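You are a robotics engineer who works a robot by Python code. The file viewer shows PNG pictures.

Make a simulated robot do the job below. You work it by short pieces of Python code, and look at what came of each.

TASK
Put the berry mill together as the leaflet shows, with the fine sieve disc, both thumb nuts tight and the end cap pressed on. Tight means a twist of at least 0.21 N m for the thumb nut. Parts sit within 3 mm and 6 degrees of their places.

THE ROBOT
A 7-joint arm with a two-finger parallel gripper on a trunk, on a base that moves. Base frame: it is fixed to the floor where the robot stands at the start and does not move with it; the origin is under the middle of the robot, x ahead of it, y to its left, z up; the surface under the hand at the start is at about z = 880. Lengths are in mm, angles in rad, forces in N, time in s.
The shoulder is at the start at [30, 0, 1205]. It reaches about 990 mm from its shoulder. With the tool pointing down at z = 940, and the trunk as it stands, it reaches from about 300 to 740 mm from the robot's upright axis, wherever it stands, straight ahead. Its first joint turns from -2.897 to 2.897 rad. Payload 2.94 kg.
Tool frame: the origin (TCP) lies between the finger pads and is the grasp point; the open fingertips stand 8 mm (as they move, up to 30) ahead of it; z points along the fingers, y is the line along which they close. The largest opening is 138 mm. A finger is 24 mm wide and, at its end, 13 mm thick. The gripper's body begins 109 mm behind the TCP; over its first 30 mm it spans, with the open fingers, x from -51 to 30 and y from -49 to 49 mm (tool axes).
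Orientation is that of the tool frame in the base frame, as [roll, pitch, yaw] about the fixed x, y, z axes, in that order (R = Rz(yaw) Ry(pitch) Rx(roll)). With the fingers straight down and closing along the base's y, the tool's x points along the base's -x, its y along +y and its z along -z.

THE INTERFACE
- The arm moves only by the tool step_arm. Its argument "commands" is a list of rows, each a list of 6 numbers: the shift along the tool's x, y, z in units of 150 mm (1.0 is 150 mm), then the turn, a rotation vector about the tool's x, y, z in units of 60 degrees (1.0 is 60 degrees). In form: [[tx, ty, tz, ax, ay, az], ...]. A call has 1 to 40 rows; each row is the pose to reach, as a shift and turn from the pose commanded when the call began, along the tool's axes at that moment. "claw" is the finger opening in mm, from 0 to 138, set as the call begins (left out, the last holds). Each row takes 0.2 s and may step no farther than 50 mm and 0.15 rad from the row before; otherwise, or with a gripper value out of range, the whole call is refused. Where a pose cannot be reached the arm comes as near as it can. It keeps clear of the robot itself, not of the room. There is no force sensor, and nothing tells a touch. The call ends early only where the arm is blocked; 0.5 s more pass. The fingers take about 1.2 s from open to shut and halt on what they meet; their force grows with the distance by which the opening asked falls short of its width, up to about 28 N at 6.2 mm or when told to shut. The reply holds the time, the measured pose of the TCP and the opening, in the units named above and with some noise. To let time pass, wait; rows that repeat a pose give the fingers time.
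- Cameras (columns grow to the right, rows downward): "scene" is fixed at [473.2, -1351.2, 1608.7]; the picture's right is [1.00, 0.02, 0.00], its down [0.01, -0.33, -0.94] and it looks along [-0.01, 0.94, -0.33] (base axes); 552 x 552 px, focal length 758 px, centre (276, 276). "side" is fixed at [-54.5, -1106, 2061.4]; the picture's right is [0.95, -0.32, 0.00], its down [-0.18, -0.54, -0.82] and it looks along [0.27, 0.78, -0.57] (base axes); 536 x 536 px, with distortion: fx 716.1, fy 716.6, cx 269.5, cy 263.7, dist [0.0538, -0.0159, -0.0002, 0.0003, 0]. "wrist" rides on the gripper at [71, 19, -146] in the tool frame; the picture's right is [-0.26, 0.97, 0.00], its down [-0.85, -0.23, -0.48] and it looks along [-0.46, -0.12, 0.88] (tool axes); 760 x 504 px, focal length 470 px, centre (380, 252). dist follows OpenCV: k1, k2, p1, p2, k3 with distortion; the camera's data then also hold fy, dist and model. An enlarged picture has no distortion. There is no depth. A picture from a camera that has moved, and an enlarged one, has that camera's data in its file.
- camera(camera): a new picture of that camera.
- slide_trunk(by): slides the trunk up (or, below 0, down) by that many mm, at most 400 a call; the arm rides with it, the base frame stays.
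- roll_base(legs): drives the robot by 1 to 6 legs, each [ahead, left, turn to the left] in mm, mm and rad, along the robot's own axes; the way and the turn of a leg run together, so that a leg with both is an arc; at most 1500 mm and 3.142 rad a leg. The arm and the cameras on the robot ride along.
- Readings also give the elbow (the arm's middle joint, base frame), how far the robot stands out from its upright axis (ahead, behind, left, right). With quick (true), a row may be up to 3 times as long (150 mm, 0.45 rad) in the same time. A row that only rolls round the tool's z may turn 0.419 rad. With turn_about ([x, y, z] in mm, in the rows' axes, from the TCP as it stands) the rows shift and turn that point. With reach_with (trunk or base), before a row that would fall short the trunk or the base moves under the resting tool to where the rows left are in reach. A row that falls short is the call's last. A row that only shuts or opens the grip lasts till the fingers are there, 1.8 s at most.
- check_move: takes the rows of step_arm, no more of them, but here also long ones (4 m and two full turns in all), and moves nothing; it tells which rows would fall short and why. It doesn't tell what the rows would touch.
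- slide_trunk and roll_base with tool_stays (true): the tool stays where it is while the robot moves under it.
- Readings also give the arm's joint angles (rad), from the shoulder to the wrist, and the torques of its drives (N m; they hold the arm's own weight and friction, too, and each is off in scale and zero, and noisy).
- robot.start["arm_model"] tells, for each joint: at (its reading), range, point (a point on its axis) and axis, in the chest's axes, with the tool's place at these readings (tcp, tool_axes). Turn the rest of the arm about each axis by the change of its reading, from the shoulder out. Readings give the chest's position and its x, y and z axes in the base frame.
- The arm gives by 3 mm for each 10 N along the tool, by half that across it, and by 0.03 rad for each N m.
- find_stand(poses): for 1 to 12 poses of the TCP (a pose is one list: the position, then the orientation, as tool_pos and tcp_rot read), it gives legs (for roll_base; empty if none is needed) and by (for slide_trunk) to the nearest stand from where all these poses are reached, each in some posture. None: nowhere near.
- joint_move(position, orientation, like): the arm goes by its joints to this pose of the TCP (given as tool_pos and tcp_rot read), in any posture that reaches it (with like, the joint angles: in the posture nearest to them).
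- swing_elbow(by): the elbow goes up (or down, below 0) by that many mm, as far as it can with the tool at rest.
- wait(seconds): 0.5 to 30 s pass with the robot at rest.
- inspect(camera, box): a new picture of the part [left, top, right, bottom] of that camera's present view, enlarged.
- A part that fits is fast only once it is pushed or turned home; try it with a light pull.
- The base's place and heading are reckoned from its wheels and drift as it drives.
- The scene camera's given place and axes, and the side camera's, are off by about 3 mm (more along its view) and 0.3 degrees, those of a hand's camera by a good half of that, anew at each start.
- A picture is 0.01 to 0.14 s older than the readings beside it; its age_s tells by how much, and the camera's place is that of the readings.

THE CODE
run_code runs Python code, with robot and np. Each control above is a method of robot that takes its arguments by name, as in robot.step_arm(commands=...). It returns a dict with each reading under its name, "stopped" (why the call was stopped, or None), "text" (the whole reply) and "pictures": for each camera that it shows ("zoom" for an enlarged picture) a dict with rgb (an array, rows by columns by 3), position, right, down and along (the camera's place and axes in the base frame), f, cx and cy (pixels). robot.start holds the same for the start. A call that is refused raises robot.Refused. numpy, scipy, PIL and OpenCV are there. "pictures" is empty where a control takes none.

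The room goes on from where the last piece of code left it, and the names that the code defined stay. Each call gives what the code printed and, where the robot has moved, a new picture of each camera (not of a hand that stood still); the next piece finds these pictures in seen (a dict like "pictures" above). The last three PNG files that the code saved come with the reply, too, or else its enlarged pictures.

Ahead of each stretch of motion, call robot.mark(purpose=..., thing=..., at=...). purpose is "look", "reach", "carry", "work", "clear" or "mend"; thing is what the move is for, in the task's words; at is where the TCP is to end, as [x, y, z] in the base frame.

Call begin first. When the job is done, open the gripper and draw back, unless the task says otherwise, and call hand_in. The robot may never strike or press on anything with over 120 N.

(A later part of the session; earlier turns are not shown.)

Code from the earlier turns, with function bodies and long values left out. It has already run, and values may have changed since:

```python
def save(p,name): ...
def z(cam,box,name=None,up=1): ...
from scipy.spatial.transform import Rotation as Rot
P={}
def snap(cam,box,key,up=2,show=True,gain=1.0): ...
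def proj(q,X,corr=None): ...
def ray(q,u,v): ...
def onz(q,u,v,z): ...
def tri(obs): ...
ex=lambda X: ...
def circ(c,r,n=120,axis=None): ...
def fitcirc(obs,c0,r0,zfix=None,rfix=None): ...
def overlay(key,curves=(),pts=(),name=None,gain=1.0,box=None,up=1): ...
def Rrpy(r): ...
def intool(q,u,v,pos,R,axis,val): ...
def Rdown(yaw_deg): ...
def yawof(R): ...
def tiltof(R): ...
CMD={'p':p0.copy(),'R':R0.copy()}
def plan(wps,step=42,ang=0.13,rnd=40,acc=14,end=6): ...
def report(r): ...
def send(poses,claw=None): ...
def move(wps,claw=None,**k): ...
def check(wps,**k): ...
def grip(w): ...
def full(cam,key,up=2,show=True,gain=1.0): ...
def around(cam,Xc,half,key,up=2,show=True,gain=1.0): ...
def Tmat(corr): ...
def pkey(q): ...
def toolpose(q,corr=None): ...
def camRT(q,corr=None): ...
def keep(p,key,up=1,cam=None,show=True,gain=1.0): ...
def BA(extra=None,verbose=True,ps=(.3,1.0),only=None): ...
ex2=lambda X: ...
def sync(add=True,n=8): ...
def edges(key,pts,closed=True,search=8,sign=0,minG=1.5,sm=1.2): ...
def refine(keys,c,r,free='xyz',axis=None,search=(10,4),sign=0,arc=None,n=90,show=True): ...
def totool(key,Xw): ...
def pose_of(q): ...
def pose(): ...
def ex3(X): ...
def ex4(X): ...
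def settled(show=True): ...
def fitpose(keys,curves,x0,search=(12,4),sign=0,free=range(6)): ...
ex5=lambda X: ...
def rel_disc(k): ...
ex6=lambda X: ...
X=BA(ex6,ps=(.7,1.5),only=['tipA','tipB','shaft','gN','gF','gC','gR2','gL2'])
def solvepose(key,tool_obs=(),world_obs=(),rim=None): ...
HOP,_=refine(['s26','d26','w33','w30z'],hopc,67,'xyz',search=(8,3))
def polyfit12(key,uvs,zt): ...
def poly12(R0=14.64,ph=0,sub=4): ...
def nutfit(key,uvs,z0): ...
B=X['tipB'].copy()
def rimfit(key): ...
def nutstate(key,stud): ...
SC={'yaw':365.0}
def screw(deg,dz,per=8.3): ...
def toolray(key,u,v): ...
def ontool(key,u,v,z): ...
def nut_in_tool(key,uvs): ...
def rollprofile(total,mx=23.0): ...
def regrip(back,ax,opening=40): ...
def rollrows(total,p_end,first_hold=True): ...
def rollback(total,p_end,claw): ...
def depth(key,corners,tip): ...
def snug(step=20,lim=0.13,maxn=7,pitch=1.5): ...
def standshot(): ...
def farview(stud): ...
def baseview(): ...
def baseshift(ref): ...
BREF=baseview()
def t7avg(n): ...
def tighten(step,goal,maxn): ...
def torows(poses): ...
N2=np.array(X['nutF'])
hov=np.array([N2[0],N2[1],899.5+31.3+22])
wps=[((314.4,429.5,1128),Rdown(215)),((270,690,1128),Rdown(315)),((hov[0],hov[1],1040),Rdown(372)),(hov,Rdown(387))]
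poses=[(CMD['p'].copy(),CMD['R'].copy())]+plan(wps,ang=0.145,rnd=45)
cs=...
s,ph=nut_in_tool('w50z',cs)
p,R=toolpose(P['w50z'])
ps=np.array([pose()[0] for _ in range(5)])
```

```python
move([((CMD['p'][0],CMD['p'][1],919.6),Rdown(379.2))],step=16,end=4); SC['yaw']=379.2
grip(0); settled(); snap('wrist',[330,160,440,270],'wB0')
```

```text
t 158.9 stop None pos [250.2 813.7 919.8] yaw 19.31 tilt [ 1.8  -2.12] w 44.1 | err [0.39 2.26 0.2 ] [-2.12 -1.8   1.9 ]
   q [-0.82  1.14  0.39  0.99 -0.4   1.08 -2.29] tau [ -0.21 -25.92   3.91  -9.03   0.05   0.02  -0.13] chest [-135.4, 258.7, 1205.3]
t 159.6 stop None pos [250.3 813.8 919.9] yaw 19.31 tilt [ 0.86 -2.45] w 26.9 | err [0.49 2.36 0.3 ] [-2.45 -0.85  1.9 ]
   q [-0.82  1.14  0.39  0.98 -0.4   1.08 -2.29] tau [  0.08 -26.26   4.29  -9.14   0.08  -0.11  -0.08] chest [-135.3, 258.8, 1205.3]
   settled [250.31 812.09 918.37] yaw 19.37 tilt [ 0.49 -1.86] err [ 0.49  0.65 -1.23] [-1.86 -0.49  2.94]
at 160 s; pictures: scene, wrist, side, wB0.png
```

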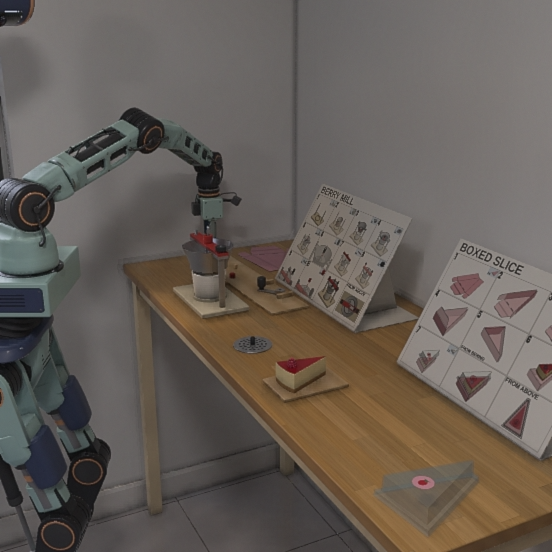

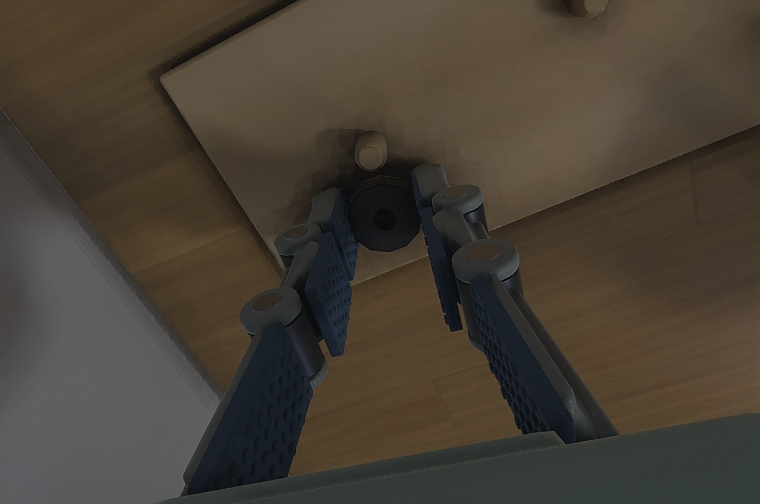

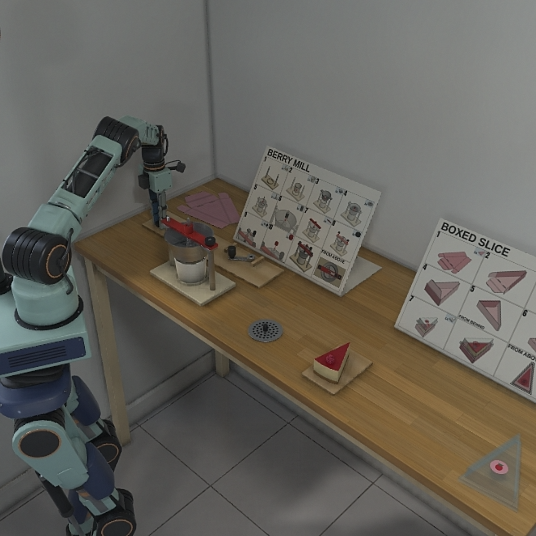

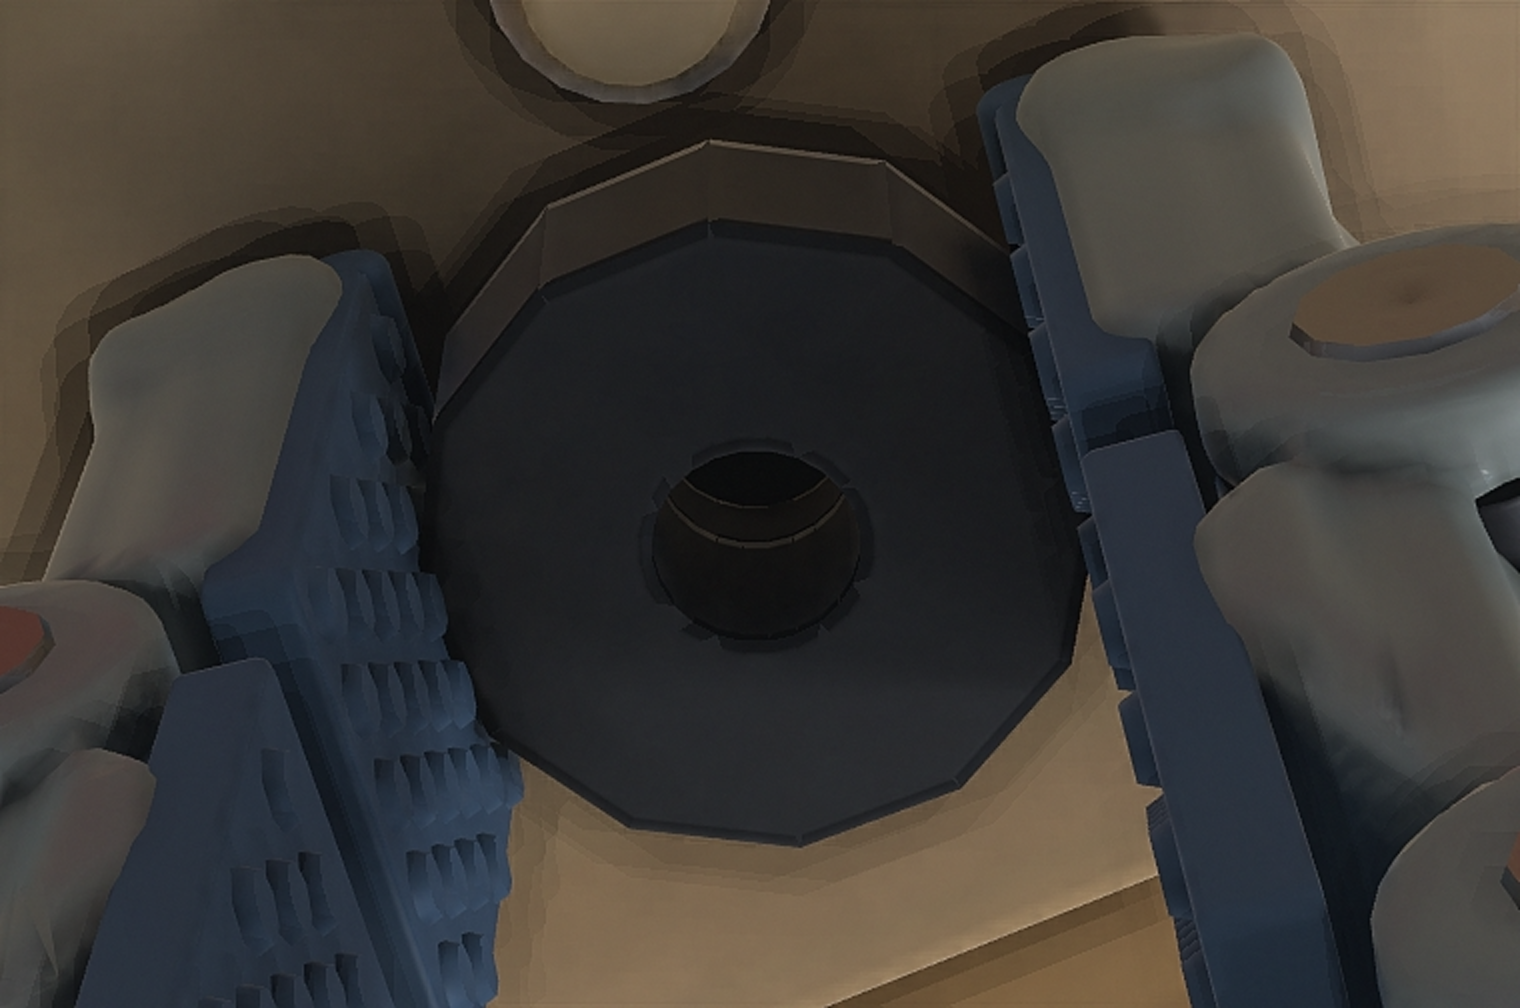

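```python
s,ph=nut_in_tool('wB0',[(709,218),(893,239),(1072,662),(958,787),(802,847),(630,828),(492,738),(434,418),(541,283)]); print(s,ph)
nut_t=s+np.array([-0.24,-0.39,1.05]); print(nut_t)
RB=Rdown(392); SC['yaw']=392
tB=np.array([B[0],B[1],0])-RB@np.array([nut_t[0],nut_t[1],0]); hovB=np.array([tB[0],tB[1],1054.7+6+nut_t[2]+14.5])
wps=[((250,809,1010),Rdown(380)),((238,640,1125),Rdown(390)),((hovB[0],hovB[1],1118),RB),(hovB,RB,14)]
poses=plan(wps,rnd=60,end=4); print(np.array([np.r_[p,yawof(R)] for p,R in poses]).round(0))
c=robot.check_move(commands=torows(poses))['text']; print(c)
if 'every row' in c:
    robot.mark(purpose='carry',thing='second thumb nut',at=[float(tB[0]),float(tB[1]),1076.5])
    send(poses); nutstate('n2a',B); snap('wrist',[330,160,440,270],'wB1')
    around('scene',B+[0,0,0],14,'cB1',up=1,gain=1.8); around('side',B+[0,0,0],14,'sB1',up=1,gain=1.8)
```

```text
[-0.05 -2.41 17.78] 7.4104288798047575
[-0.29 -2.8  18.83]
[[ 250.  811.  934.   19.]
 [ 250.  810.  962.   20.]
 [ 249.  803. 1000.   20.]
 [ 248.  777. 1031.   22.]
 [ 245.  743. 1055.   24.]
 [ 243.  710. 1078.   26.]
 [ 241.  676. 1101.   28.]
 [ 238.  640. 1120.   30.]
 [ 238.  605. 1121.   31.]
 [ 238.  583. 1117.   32.]
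 [ 238.  579. 1104.   32.]
 [ 238.  579. 1094.   32.]]
every row is in reach
t 162.5 stop None pos [ 240.1  580.  1093.2] yaw 31.91 tilt [-2.23 -2.09] w 26.9 | err [ 2.27  1.05 -0.83] [-2.09  2.23 -1.5 ]
   q [-0.34  0.41  0.5   1.79 -0.23  1.01 -2.76] tau [  0.16 -16.45   2.66  -8.51   0.1   -0.26  -0.07] chest [-135.4, 258.6, 1205.5]
   nut bottom-stud xy [0.94 1.34] gap to bridge 18.27 inl 47 yaw 31.9
at 162 s; pictures: scene, wrist, side, wB1.png, cB1.png, sB1.png
```

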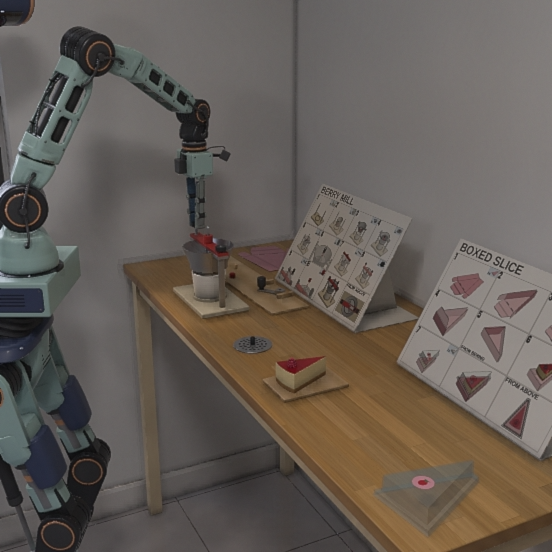

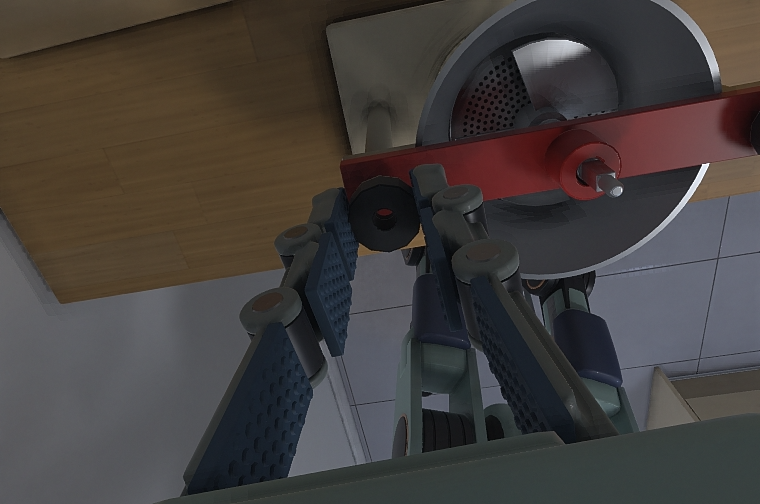

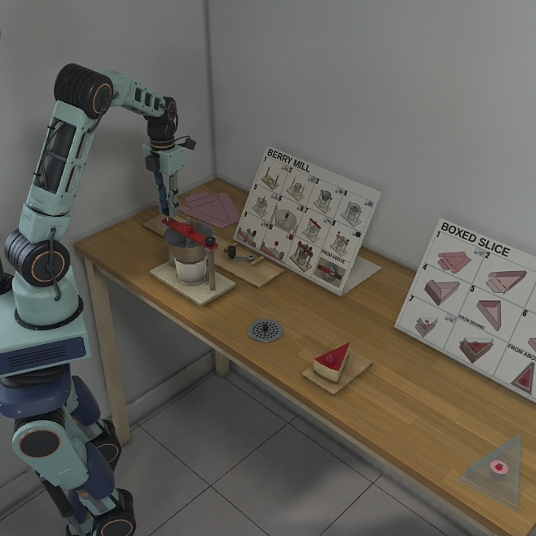

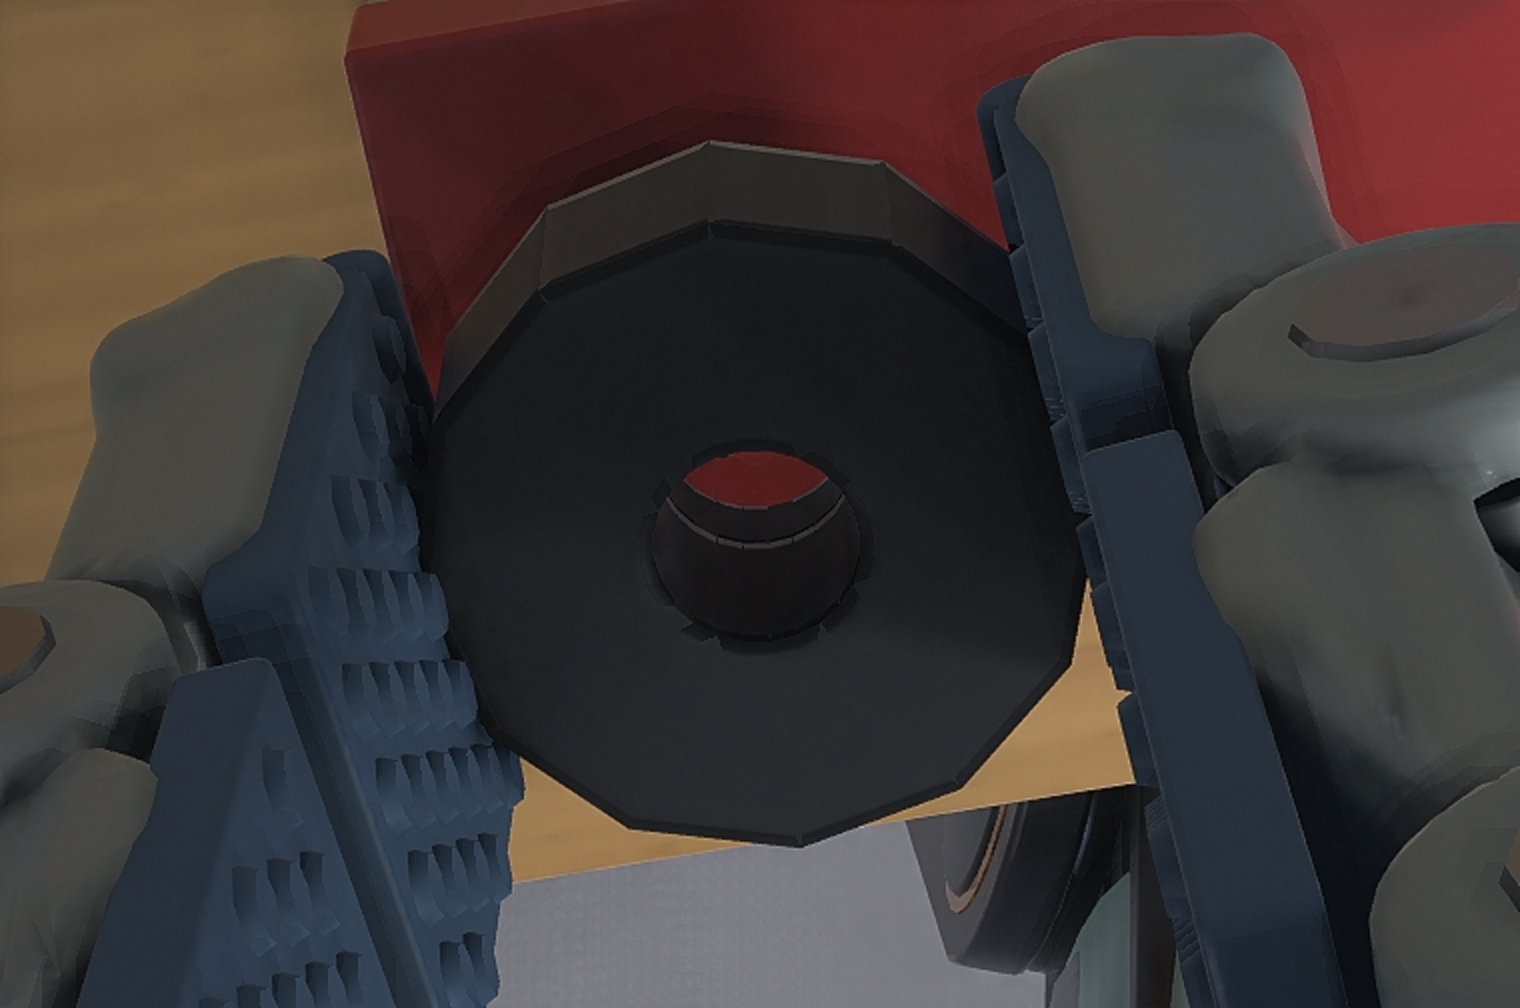

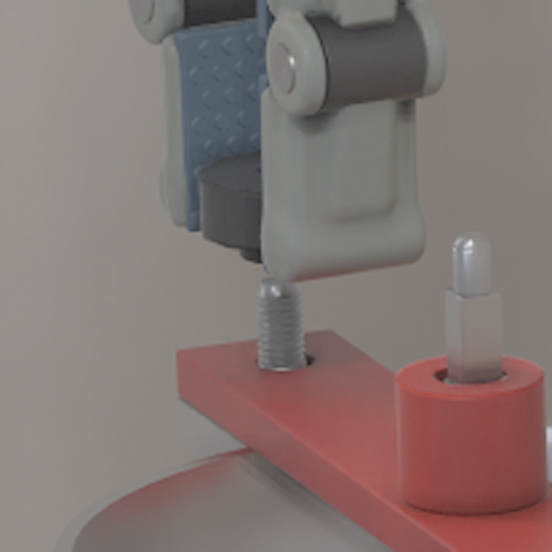

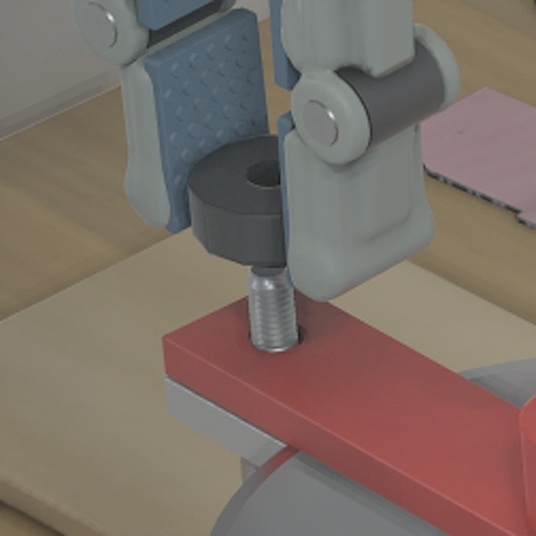

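```python
def toolray(key,u,v):
    p,R=toolpose(P[key]); a=onz(key,u,v,p[2]+100); b=onz(key,u,v,p[2]-50)
    d=(b-a)/np.linalg.norm(b-a); return (a-p)@R, d@R
print('first nut, first grip',nut_in_tool('wA2',[(749,171),(930,210),(1085,512),(1034,670),(906,778),(736,814),(570,771),(440,335),(571,207)]))
cs=[(709,218),(893,239),(1072,662),(958,787),(802,847),(630,828),(492,738),(434,418),(541,283)]
print(nut_in_tool('wB0',cs)); s,ph=nut_in_tool('wB1',cs); print(s,ph)
```

```text
first nut, first grip (array([ 1.64,  0.03, 17.45]), np.float64(-13.659699507193858))
(array([-0.75, -0.  , 18.47]), np.float64(7.410460332811013))
[-0.75 -0.   18.47] 7.4104603324602865
at 162 s; pictures: none, as the robot has not moved
```

```python
nut_t=s+np.array([-0.36,0.02,1.17]); print(nut_t)
nb=nutstate('n2a',B)
p,R=toolpose(P['n2a']); print('tool',p,'nut top',p+R@nut_t)
for k in ['cB1','sB1']:
    print(k,'stud tip',proj(k,B),'nut top(rimfit)',proj(k,nb+[0,0,15]))
print('stud tip tri',tri([('cB1',277,280),('sB1',268,270)]))
overlay('sB1',curves=[poly12(14.64,0,3)+nb+[0,0,15]],pts=[B,nb+[0,0,15]],gain=1.8,up=2,name='o1')
overlay('cB1',curves=[poly12(14.64,0,3)+nb+[0,0,15]],pts=[B,nb+[0,0,15]],gain=1.8,up=2,name='o2')
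c,n=rimfit('n2a'); print(c-HOP)
```

```text
[-1.11  0.02 19.64]
   nut bottom-stud xy [ 1.74 -1.48] gap to bridge 17.49 inl 48 yaw 31.9
tool [ 238.65  579.3  1094.81] nut top [ 237.65  578.63 1075.17]
cB1 stud tip [278.22 281.  ] nut top(rimfit) [283.56 175.56]
sB1 stud tip [268.29 269.08] nut top(rimfit) [271.53 178.83]
stud tip tri [ 235.94  580.4  1055.06]
[-0.24 -1.11  1.91]
at 162 s; pictures: o1.png, o2.png
```

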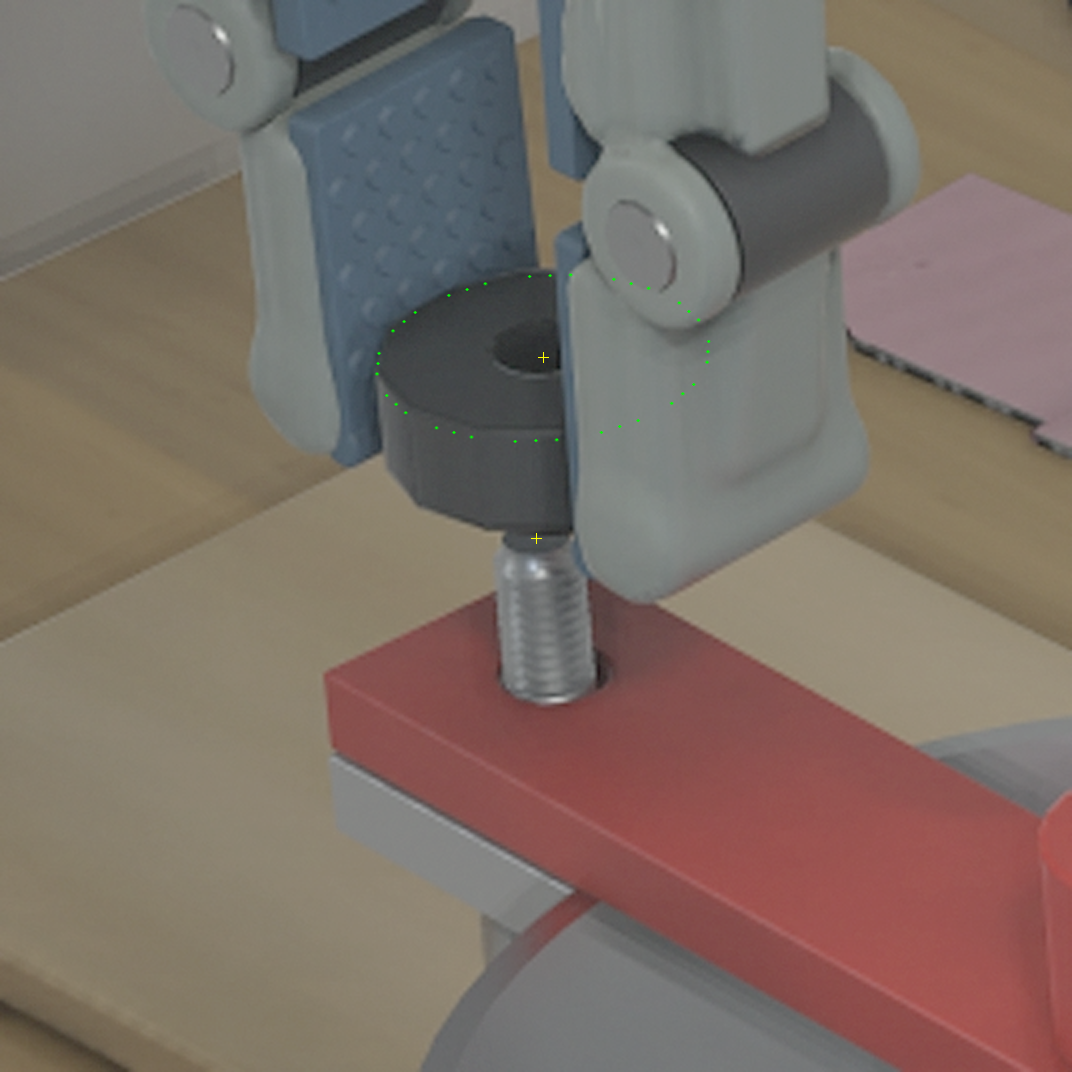

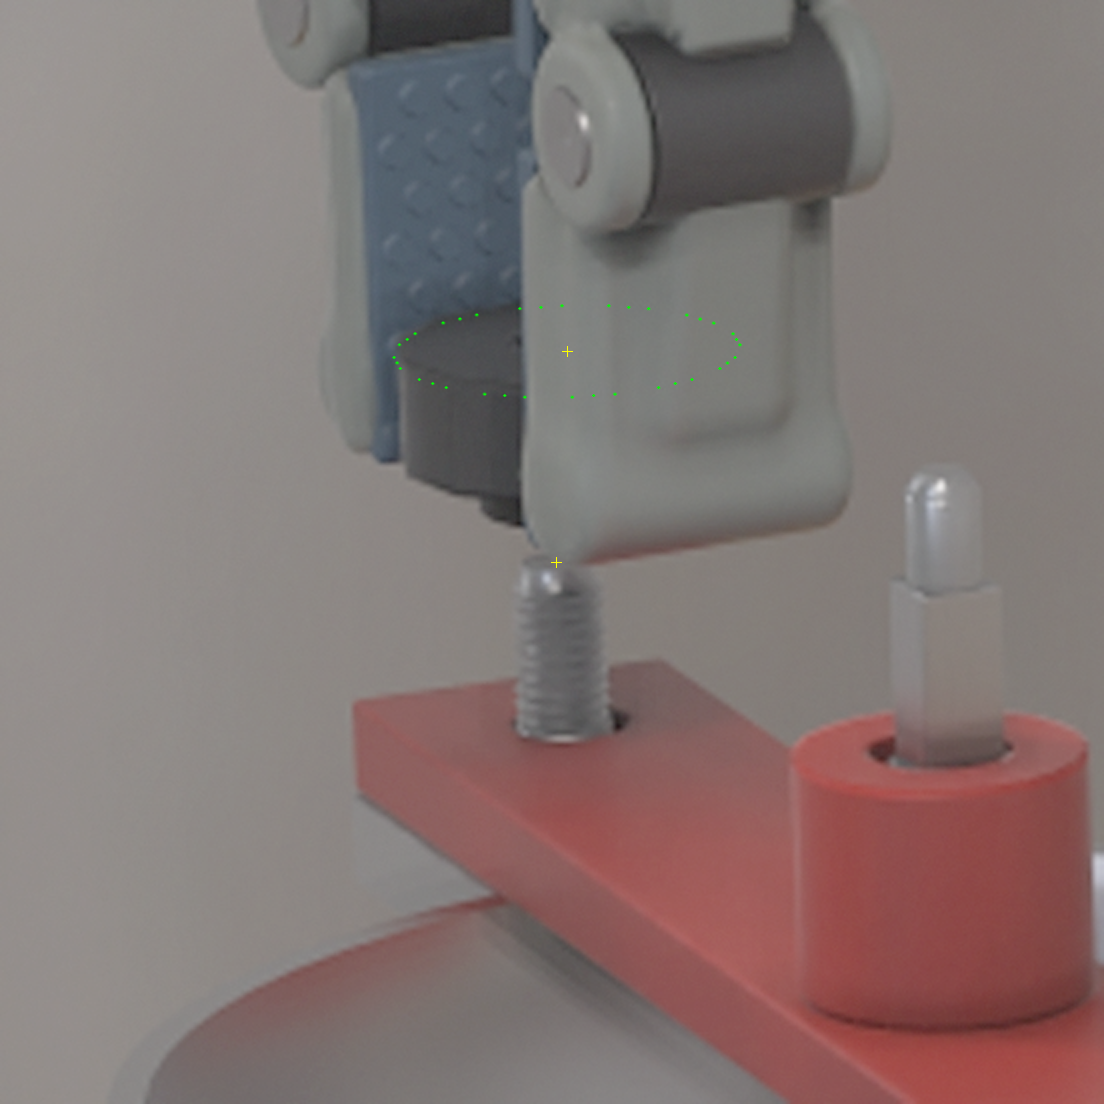

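```python
c0=CMD['p']+np.array([-1.35,0.75,0])
send([(c0+[0,0,-1.5],RB),(c0+[0,0,-3.5],RB),(c0+[0,0,-6],RB)])
nb=nutstate('n2b',B); snap('wrist',[330,160,440,270],'wB2')
around('side',B+[0,0,0],14,'sB2',show=False)
overlay('sB2',curves=[poly12(14.64,0,3)+nb+[0,0,15]],pts=[B,nb+[0,0,15]],gain=1.8,up=2,name='o1')
```

```text
t 163.4 stop None pos [ 238.1  581.7 1087.2] yaw 31.91 tilt [-2.23 -2.09] w 26.9 | err [ 1.62  2.   -0.83] [-2.09  2.23 -1.5 ]
   q [-0.35  0.41  0.5   1.8  -0.23  0.99 -2.75] tau [ -0.16 -16.69   2.58  -8.63   0.    -0.27   0.06] chest [-135.4, 258.7, 1205.5]
   nut bottom-stud xy [-0.94  0.02] gap to bridge 11.92 inl 48 yaw 31.9
at 163 s; pictures: scene, wrist, side, wB2.png
```

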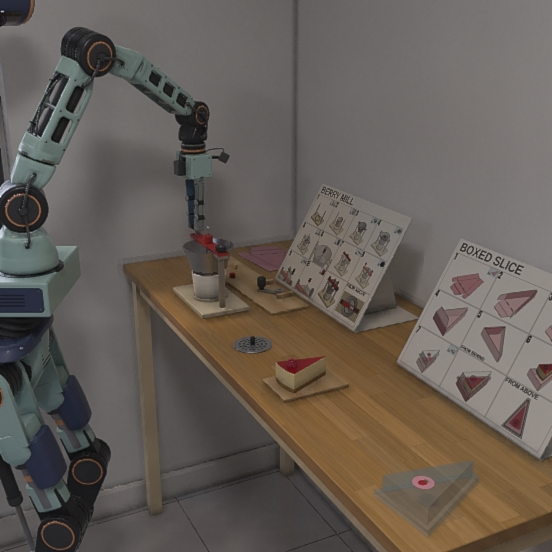

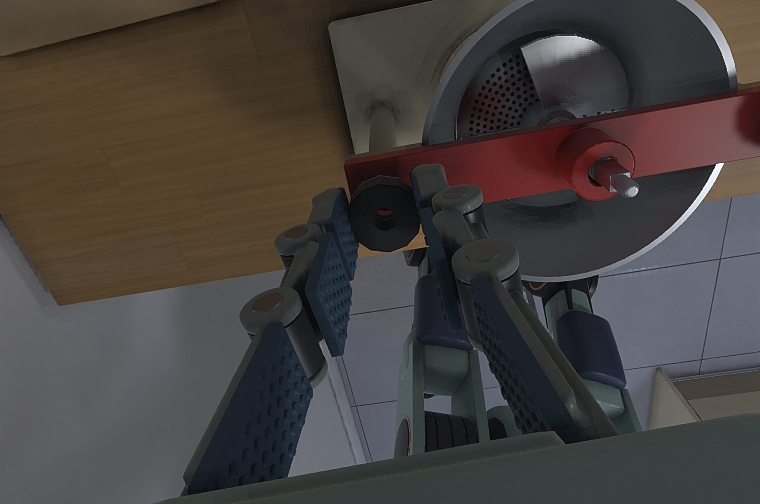

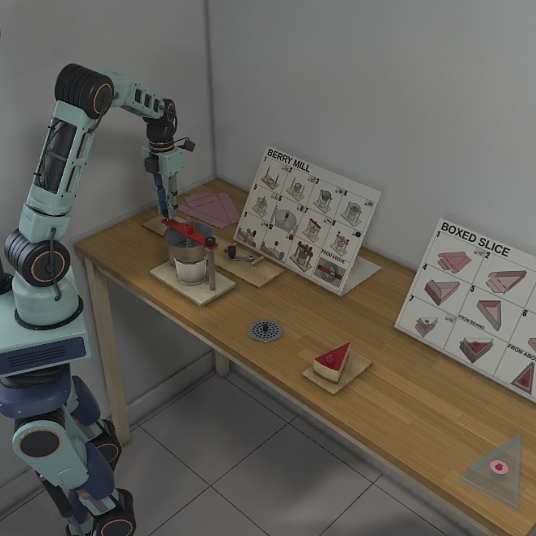

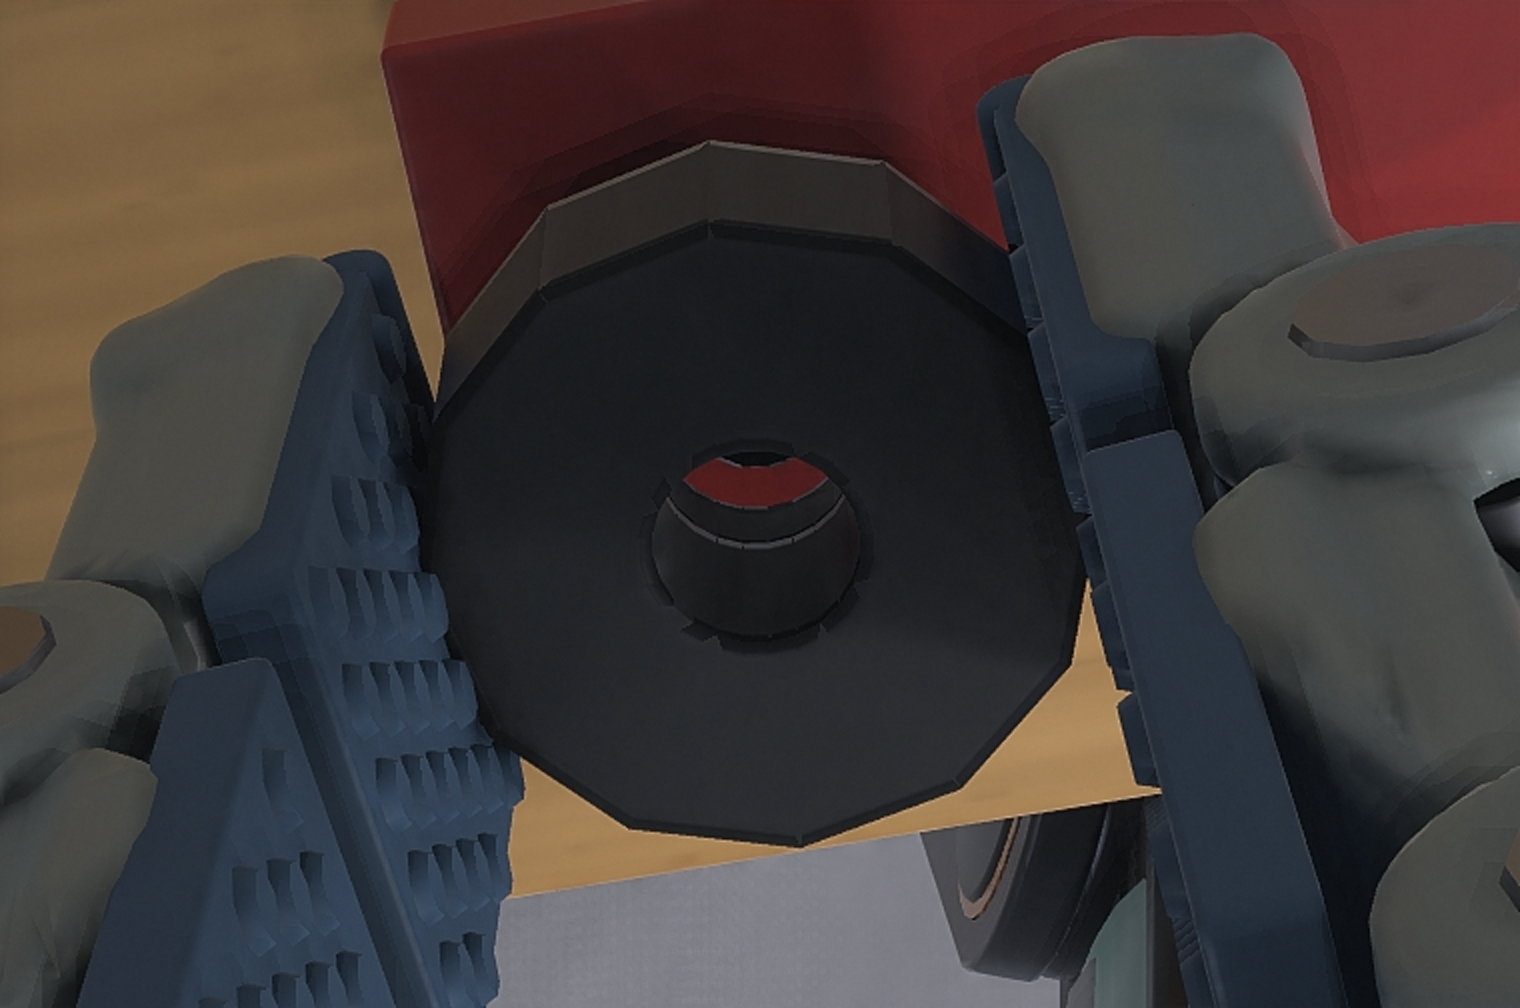

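```python
c0=CMD['p']+np.array([0.4,-0.2,0])
send([(c0+[0,0,-dz],RB) for dz in (2,5,8,10,10.6)])
nb=nutstate('n2c',B); snap('wrist',[330,160,440,270],'wB3')
print('stand shift',np.round(baseshift(BREF).ravel(),1))
```

```text
t 164.6 stop None pos [ 238.5  581.6 1078.1] yaw 31.91 tilt [-0.52  2.73] w 26.9 | err [1.62 2.1  0.67] [ 2.73  0.52 -1.5 ]
   q [-0.35  0.42  0.5   1.81 -0.24  0.96 -2.75] tau [  1.73 -15.14   0.51  -7.05  -0.35   1.46  -0.08] chest [-135.3, 259.1, 1205.5]
   nut bottom-stud xy [-0.15  0.03] gap to bridge 1.61 inl 48 yaw 31.8
stand shift [-0.3  0.  -0.1  0.  -0.3 -0.1]
at 165 s; pictures: scene, wrist, side, wB3.png
```

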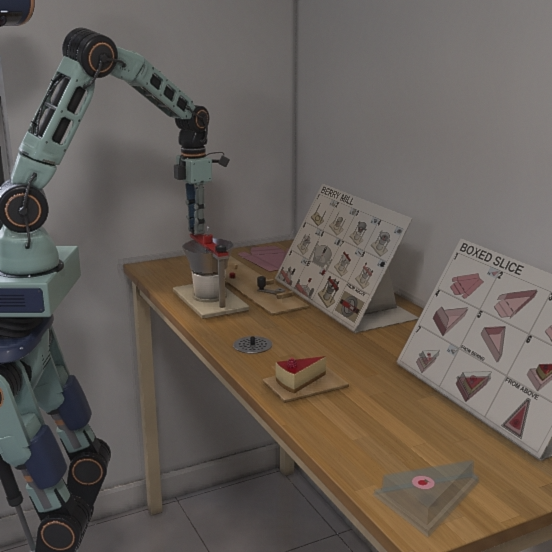

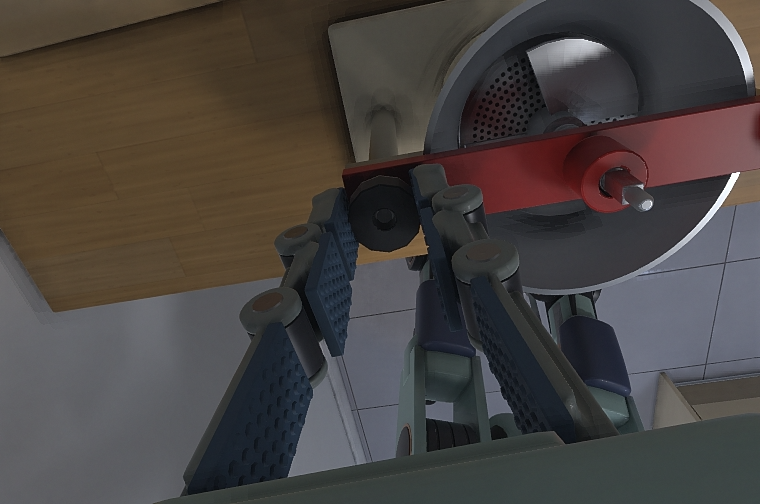

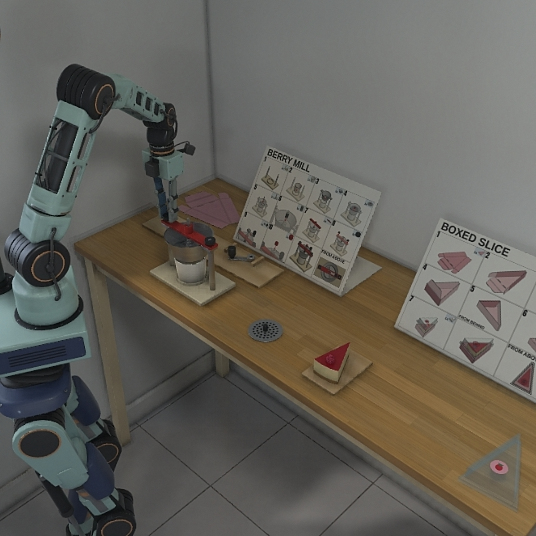

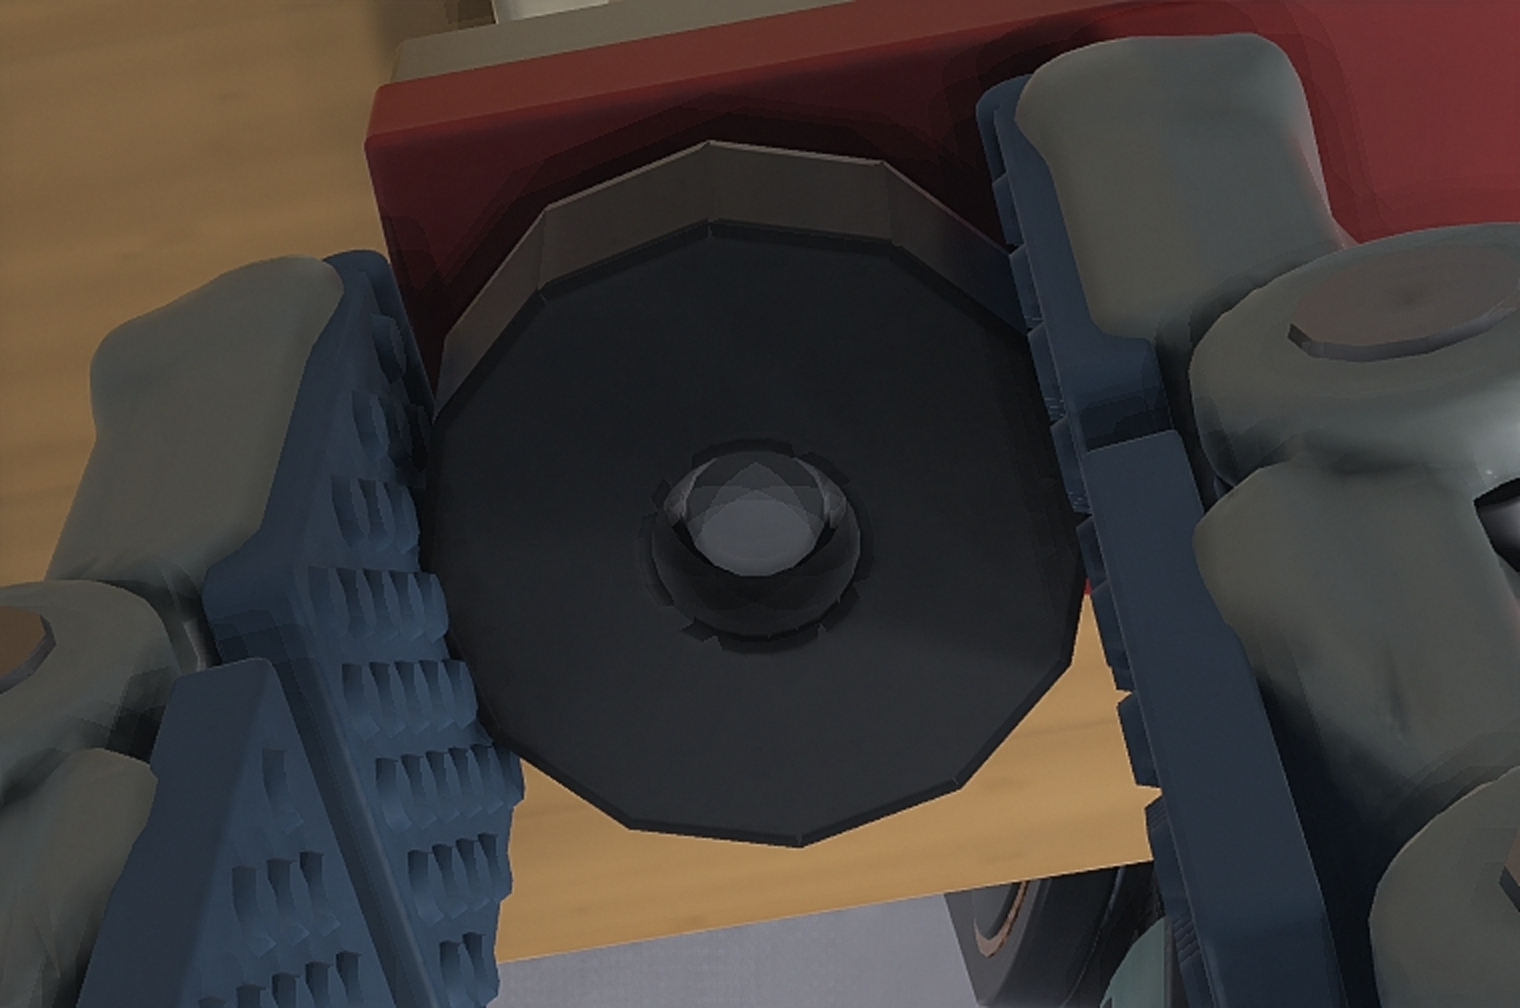

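```python
depth('wB3',cs,(756,511))
SC['ax']=CMD['p']+CMD['R']@np.array([nut_t[0],nut_t[1],0]); print(SC)
def screw2(deg,dax,per=8.4):
    n=int(np.ceil(abs(deg)/per)); poses=[]; dax=np.array(dax,float)
    for i in range(1,n+1):
        R=Rdown(SC['yaw']-deg*i/n); ax=SC['ax']+dax*np.array([min(1,2*i/n),min(1,2*i/n),i/n])
        poses.append((ax-R@np.array([nut_t[0],nut_t[1],0]),R))
    r=send(poses); SC['yaw']-=deg; SC['ax']=SC['ax']+dax
    print('   yaw cmd',SC['yaw'],r["joints allow a turn about the tool's z of"],'stand shift',np.round(baseshift(BREF).ravel(),1)); return r
robot.mark(purpose='work',thing='second thumb nut',at=[236.7,580.4,1074.5])
screw2(140,[236.6-SC['ax'][0],580.3-SC['ax'][1],-0.7])
nb=nutstate('n2d',B); snap('wrist',[330,160,440,270],'wB4')
```

```text
nut [-0.75 -0.   18.47] phase 7.41 depth 3.36
{'yaw': 392, 'ax': array([ 235.95,  578.9 , 1077.43])}
t 168.4 stop None pos [ 236.2  579.5 1078. ] yaw 252.00 tilt [3.39 2.05] w 26.9 | err [-0.07  0.26  1.27] [ 2.05 -3.39 -0.05]
   q [-0.73  0.38  0.02  1.82 -0.01  0.94 -0.5 ] tau [ -0.01 -15.33  -0.82  -7.44  -0.05  -0.06  -0.01] chest [-135.6, 258.6, 1205.1]
   yaw cmd 252 [4.363, -3.316] stand shift [-0.3  0.  -0.1  0.  -0.3 -0.1]
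   nut bottom-stud xy [-0.13  0.23] gap to bridge 1.51 inl 42 yaw 252.0
at 168 s; pictures: scene, wrist, side, wB4.png
```

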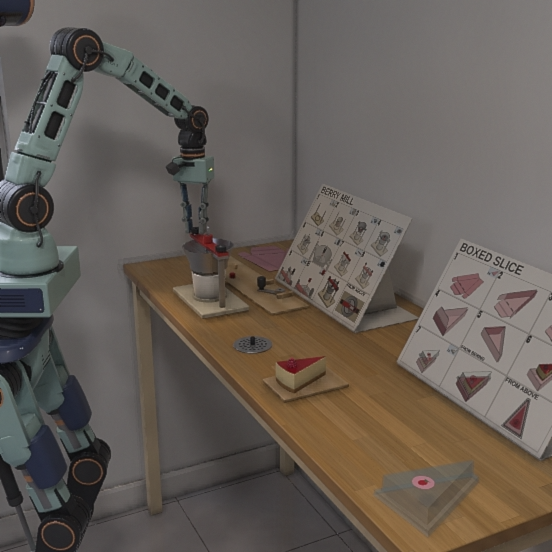

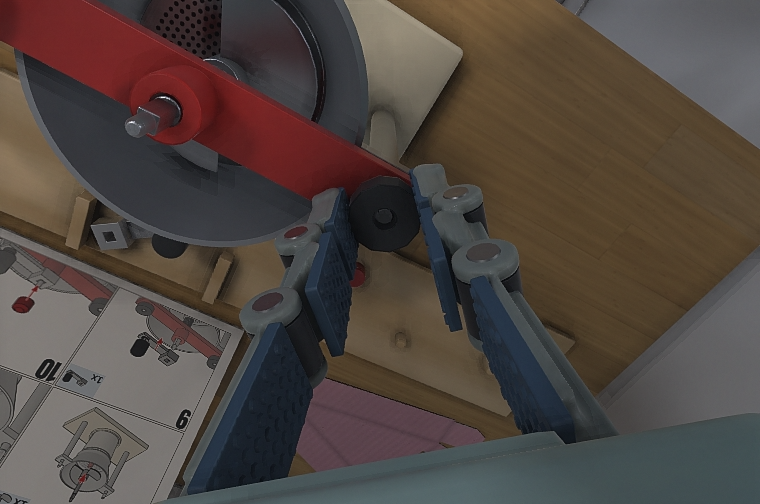

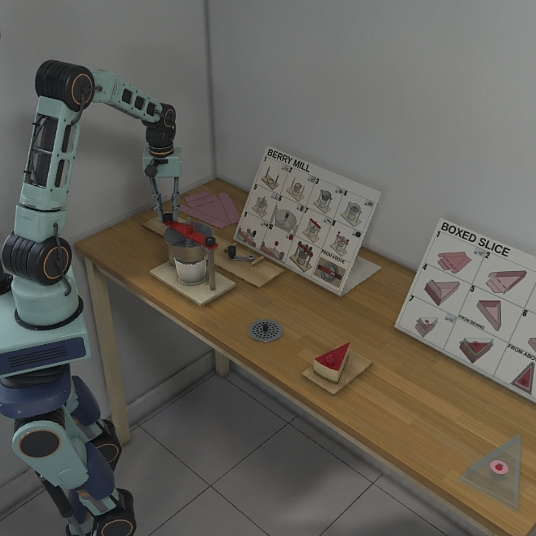

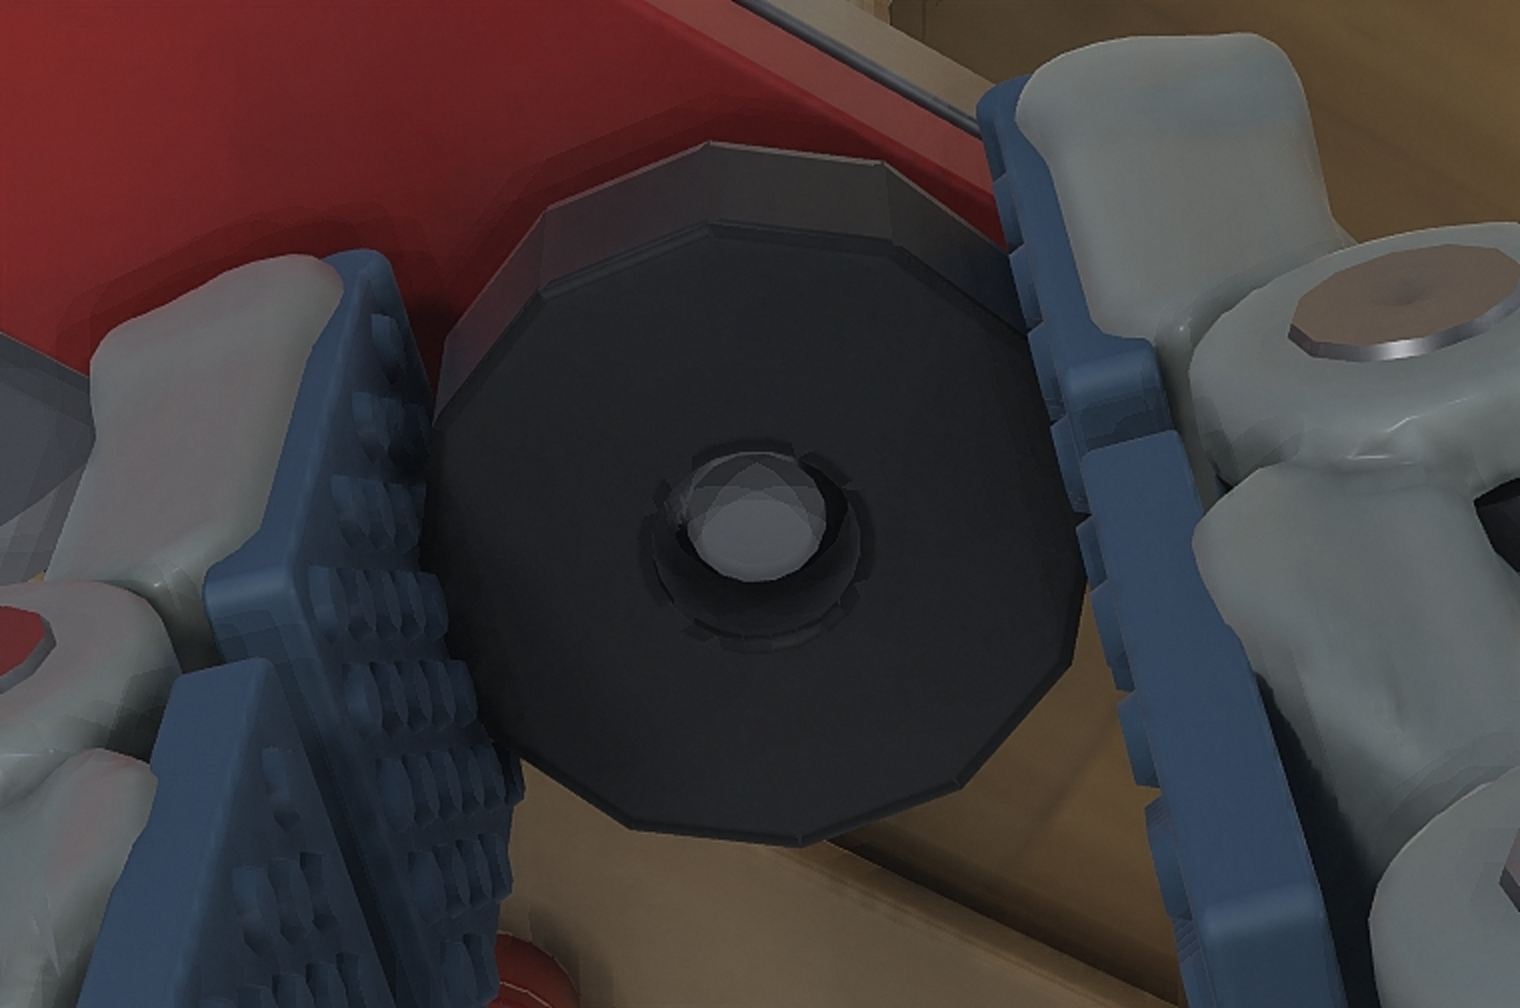

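```python
r=screw2(218,[0.1,0,-0.55])
snap('wrist',[330,160,440,270],'wB5',) if False else None
pe=np.array([SC['ax'][0],SC['ax'][1],SC['ax'][2]+1.0])
rows=rollrows(360,pe); c=robot.check_move(commands=rows)['text']; print(c)
if 'every row' in c and not r['stopped']:
    robot.mark(purpose='reach',thing='second thumb nut',at=[float(v) for v in pe])
    rollback(360,pe,42); snap('wrist',[330,160,440,270],'wB5')
```

```text
t 173.9 stop None pos [ 237.   581.5 1076.5] yaw 33.80 tilt [-0.89  1.32] w 26.9 | err [-0.61  0.57  0.32] [ 1.32  0.89 -3.41]
   q [-1.36  0.49 -0.79  1.81  0.41  1.    2.96] tau [  0.   -14.9   -4.71  -8.19   0.12   0.22   0.01] chest [-135.4, 258.9, 1204.9]
   yaw cmd 34 [0.524, -6.283] stand shift [-0.3  0.  -0.1  0.  -0.3 -0.1]
every row is in reach
t 178.4 stop None pos [ 236.5  580.9 1077.1] yaw 34.21 tilt [ 0.33 -0.49] w 42.2 | err [-0.2   0.6  -0.08] [-0.49 -0.33  3.59]
   q [-0.38  0.41  0.46  1.81 -0.22  0.96 -2.8 ] tau [ -0.06 -15.66   2.19  -8.53  -0.07  -0.33  -0.01] chest [-135.4, 258.7, 1205.1]
at 178 s; pictures: scene, wrist, side, wB5.png
```

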